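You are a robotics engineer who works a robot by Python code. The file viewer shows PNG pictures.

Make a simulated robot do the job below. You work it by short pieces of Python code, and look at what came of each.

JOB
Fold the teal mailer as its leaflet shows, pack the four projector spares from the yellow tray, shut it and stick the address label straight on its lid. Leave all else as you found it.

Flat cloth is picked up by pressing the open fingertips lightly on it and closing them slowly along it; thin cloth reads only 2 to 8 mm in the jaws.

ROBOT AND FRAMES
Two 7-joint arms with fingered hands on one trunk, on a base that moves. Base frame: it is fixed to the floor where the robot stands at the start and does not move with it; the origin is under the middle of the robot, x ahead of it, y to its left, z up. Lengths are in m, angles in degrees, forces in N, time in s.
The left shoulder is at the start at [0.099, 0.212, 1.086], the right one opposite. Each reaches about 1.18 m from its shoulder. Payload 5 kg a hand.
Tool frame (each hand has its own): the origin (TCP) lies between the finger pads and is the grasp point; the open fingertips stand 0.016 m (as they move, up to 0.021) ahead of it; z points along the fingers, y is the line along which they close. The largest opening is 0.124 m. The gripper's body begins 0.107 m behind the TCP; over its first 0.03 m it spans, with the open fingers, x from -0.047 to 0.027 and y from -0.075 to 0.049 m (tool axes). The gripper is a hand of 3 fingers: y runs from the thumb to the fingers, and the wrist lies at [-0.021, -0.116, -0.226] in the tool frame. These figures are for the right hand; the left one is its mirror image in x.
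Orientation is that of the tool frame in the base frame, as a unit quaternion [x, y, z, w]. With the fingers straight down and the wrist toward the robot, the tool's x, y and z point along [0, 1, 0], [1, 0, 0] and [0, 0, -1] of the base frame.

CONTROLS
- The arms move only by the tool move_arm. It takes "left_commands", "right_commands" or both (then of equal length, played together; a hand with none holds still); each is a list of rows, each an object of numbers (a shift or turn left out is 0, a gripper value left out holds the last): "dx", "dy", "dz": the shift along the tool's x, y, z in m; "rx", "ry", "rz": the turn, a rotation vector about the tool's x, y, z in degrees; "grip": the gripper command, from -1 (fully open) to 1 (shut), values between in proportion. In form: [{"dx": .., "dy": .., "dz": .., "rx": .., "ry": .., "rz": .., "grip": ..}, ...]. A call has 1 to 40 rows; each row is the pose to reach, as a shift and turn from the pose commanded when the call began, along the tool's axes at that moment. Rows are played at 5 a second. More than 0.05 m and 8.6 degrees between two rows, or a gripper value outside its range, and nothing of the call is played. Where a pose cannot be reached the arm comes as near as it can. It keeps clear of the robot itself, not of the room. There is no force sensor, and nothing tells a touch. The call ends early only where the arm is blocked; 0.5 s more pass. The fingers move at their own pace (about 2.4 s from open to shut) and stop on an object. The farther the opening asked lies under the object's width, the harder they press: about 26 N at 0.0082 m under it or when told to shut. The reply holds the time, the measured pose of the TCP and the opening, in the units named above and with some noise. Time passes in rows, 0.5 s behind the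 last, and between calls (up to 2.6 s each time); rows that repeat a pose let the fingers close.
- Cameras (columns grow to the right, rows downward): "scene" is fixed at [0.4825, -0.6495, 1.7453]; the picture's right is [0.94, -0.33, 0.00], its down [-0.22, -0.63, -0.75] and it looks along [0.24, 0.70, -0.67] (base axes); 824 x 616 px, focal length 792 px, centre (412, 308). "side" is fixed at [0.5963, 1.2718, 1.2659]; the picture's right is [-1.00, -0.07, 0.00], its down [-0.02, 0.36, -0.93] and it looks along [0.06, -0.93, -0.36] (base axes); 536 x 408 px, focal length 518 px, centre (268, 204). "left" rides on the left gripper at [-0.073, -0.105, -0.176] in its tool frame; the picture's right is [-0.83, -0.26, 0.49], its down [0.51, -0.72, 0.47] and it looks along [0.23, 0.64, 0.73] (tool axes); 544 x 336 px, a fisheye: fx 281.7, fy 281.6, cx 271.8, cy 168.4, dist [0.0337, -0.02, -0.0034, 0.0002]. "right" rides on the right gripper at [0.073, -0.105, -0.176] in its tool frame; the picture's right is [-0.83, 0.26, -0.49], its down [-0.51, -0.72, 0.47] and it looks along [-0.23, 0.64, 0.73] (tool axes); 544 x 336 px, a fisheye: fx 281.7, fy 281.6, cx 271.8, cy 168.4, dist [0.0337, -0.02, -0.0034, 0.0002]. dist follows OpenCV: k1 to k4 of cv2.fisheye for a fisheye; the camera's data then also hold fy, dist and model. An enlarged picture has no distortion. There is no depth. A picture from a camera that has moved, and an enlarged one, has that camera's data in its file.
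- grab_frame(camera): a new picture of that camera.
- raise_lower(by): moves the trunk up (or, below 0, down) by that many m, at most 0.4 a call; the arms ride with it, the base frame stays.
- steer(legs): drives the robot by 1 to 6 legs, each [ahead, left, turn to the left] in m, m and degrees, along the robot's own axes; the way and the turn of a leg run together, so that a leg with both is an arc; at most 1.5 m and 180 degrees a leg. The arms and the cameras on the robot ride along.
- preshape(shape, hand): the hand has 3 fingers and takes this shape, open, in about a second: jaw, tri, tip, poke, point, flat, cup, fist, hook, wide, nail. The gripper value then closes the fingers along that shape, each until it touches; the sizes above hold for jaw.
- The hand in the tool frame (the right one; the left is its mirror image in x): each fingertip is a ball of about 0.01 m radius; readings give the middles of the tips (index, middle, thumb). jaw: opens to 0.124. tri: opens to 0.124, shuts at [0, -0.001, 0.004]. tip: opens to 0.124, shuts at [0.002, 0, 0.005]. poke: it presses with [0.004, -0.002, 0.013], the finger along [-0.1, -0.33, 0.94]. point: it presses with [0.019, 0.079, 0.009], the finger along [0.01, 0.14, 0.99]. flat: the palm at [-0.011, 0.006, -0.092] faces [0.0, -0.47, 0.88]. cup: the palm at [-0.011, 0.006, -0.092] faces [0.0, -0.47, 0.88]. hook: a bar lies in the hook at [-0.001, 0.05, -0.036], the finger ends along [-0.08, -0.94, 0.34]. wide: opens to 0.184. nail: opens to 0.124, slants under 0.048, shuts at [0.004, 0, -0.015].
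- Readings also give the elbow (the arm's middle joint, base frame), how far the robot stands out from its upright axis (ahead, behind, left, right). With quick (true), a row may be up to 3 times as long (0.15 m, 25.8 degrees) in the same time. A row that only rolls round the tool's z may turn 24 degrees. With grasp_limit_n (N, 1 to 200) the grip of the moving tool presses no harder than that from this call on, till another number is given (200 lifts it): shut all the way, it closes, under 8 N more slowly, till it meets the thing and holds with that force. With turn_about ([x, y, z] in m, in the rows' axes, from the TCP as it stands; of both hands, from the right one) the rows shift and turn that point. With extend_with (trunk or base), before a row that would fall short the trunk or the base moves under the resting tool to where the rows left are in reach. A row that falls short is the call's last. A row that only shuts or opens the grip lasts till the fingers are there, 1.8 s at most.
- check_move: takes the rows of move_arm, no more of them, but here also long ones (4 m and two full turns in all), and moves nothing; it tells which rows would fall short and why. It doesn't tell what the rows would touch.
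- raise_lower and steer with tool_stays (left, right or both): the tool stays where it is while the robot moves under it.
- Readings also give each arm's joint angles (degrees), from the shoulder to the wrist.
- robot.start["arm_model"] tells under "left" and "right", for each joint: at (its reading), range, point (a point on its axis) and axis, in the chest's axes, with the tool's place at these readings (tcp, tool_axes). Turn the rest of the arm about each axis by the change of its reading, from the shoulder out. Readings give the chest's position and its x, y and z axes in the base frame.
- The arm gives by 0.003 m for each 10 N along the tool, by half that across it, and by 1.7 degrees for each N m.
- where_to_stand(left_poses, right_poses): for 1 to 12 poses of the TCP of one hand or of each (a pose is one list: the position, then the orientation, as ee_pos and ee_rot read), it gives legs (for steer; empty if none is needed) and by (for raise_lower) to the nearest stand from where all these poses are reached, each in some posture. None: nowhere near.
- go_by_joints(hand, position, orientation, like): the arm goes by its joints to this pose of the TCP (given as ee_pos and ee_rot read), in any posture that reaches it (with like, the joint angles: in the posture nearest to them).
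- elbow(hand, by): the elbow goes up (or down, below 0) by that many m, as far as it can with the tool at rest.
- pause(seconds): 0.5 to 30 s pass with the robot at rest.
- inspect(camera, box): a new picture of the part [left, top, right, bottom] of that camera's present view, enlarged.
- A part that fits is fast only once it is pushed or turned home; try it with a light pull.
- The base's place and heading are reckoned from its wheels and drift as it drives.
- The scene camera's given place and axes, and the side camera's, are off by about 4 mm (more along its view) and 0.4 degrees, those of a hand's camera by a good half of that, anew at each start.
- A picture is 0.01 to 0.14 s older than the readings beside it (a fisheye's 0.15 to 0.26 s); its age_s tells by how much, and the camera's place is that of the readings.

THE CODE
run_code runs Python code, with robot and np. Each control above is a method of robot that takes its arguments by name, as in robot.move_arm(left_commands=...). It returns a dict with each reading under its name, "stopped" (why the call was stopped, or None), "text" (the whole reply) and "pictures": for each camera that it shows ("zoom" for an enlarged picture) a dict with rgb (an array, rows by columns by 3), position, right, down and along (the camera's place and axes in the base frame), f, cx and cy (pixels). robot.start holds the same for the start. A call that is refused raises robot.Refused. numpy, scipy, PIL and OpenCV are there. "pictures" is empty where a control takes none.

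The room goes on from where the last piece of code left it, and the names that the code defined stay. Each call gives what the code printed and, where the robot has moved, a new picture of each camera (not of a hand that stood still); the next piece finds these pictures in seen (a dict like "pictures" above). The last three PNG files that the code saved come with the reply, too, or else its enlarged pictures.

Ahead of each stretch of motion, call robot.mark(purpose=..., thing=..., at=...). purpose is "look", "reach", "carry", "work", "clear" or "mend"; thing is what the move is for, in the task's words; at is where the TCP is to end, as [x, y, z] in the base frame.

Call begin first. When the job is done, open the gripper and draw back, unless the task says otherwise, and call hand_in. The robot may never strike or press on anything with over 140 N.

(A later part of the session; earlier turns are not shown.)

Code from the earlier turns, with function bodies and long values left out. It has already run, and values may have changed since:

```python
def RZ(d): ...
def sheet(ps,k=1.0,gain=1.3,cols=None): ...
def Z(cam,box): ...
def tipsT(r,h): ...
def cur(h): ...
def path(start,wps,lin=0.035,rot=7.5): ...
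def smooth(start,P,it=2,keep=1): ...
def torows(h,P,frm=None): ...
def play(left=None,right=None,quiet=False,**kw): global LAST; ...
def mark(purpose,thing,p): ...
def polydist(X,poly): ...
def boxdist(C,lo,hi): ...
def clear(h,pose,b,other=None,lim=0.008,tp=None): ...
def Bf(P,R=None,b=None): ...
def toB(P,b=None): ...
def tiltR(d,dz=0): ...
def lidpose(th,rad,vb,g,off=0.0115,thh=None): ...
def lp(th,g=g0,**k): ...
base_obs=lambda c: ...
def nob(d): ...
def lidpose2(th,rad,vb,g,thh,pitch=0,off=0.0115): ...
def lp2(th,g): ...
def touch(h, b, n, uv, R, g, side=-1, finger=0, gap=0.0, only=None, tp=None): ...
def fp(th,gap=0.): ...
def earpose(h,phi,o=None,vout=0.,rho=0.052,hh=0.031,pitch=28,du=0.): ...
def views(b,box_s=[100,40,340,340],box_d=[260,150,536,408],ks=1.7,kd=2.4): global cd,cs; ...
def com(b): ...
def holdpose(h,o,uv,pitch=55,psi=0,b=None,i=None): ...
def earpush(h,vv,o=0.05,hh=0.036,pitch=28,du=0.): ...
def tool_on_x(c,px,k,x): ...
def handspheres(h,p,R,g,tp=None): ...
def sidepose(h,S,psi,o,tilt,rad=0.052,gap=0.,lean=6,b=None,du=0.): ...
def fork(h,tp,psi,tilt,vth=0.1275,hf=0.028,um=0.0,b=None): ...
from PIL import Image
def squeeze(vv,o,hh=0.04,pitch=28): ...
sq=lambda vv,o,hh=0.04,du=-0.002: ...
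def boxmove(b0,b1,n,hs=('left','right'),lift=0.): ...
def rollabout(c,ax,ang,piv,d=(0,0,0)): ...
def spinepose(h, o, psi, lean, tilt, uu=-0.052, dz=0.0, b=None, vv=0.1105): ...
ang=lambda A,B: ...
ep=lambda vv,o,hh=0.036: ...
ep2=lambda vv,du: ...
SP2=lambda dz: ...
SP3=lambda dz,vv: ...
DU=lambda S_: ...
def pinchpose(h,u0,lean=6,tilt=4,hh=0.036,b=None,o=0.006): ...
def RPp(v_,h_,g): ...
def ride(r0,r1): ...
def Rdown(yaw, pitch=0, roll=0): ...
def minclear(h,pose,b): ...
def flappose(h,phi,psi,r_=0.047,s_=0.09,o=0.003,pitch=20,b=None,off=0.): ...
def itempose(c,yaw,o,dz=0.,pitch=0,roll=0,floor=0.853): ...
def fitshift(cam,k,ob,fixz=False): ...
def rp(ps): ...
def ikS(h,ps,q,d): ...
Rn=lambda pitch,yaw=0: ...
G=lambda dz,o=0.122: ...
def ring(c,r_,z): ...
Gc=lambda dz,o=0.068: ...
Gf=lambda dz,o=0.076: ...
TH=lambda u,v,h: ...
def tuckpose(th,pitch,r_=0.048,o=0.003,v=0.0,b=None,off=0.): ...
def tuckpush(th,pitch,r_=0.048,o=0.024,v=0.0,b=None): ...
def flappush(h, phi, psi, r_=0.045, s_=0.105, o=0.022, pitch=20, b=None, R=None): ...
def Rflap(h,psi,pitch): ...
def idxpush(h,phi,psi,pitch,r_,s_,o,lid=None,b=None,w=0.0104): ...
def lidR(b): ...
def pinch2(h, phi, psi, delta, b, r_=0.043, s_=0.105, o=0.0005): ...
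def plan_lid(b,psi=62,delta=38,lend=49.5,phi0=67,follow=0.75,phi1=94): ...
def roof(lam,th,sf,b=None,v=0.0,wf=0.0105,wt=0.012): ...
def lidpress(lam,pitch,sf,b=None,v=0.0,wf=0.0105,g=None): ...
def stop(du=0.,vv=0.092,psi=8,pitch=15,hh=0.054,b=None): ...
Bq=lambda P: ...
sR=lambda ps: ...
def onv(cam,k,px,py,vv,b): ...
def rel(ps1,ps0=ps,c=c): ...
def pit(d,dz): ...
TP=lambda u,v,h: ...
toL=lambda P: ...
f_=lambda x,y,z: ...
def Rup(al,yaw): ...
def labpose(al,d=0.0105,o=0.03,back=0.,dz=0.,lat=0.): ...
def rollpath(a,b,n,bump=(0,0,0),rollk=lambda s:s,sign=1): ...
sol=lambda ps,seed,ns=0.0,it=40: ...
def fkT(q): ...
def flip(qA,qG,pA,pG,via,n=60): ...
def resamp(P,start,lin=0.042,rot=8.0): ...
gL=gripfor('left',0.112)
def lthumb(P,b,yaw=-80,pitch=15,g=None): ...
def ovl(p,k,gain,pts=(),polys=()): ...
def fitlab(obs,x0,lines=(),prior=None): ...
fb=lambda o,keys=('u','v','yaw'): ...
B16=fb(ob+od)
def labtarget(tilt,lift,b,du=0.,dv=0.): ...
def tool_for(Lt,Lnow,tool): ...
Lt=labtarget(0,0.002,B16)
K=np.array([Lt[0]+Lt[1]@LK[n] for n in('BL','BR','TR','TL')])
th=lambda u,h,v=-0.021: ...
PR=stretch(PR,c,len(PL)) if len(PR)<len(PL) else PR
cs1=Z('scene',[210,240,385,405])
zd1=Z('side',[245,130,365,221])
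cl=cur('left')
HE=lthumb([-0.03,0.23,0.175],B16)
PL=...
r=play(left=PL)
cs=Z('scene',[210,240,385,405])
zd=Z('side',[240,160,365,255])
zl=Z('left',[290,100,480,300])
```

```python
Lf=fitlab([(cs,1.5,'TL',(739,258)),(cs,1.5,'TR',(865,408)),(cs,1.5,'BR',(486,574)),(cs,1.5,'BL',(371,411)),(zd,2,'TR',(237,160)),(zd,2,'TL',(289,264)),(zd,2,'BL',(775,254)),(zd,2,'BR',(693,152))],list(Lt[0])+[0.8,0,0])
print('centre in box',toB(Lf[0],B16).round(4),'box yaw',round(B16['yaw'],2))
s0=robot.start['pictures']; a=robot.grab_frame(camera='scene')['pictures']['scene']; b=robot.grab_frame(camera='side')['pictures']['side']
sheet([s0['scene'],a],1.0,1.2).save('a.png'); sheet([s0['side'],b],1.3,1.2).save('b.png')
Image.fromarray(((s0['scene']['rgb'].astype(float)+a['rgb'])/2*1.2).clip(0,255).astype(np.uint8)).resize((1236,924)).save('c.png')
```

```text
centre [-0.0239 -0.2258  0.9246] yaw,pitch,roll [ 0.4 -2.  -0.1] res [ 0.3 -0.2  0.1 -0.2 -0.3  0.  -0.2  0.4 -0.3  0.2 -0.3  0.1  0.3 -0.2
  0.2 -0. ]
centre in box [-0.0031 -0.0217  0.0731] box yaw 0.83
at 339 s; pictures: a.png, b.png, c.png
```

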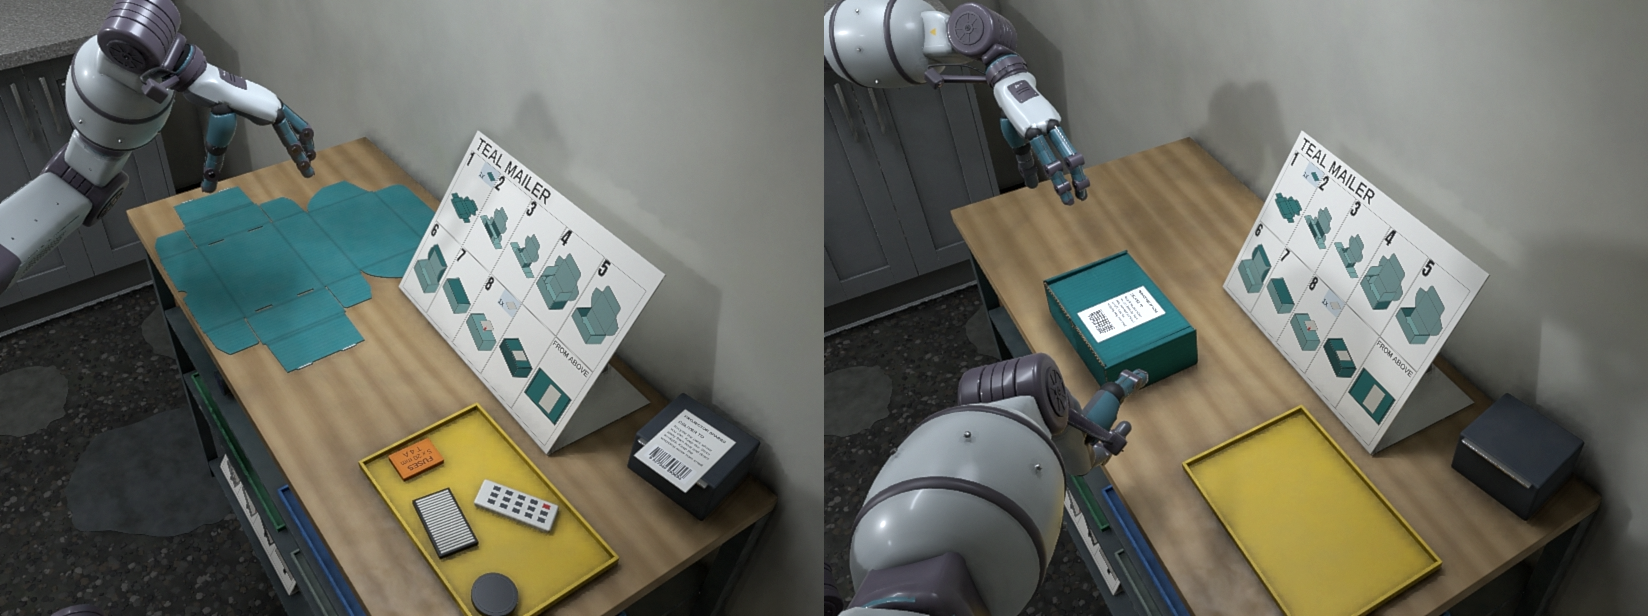

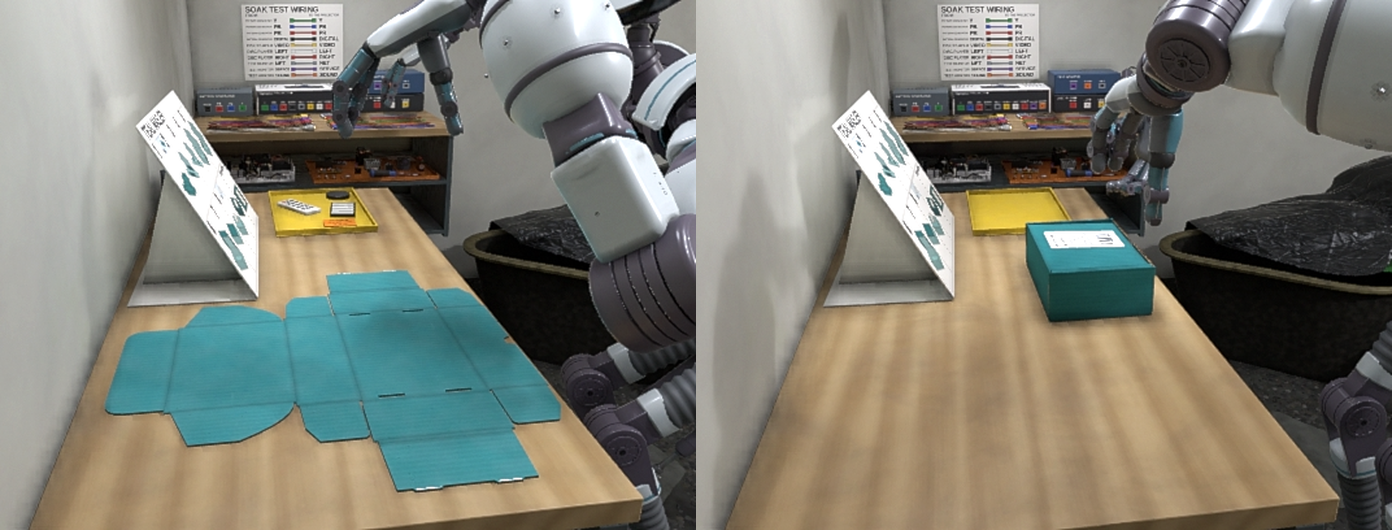

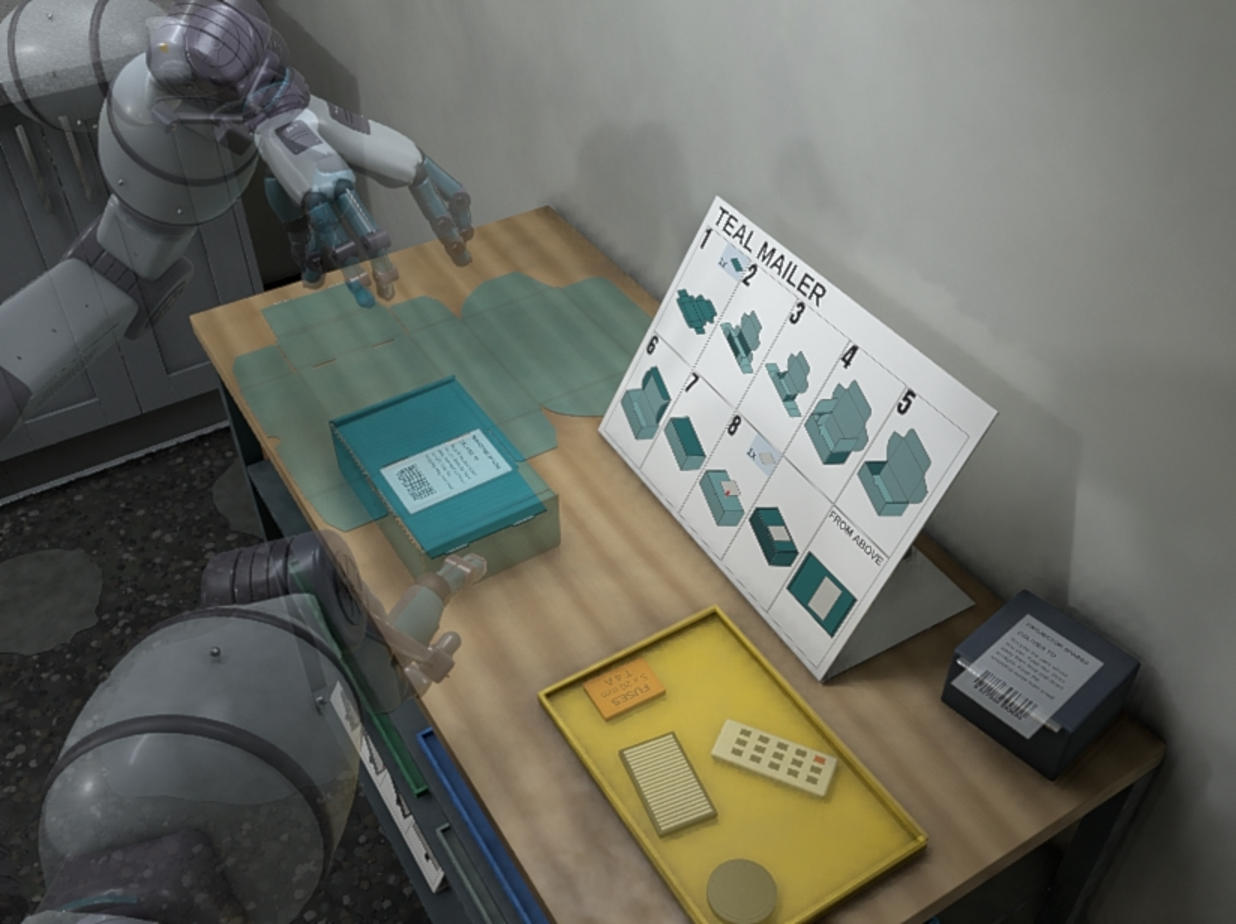

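Request:
hand_in()

```text
Handed in.
```

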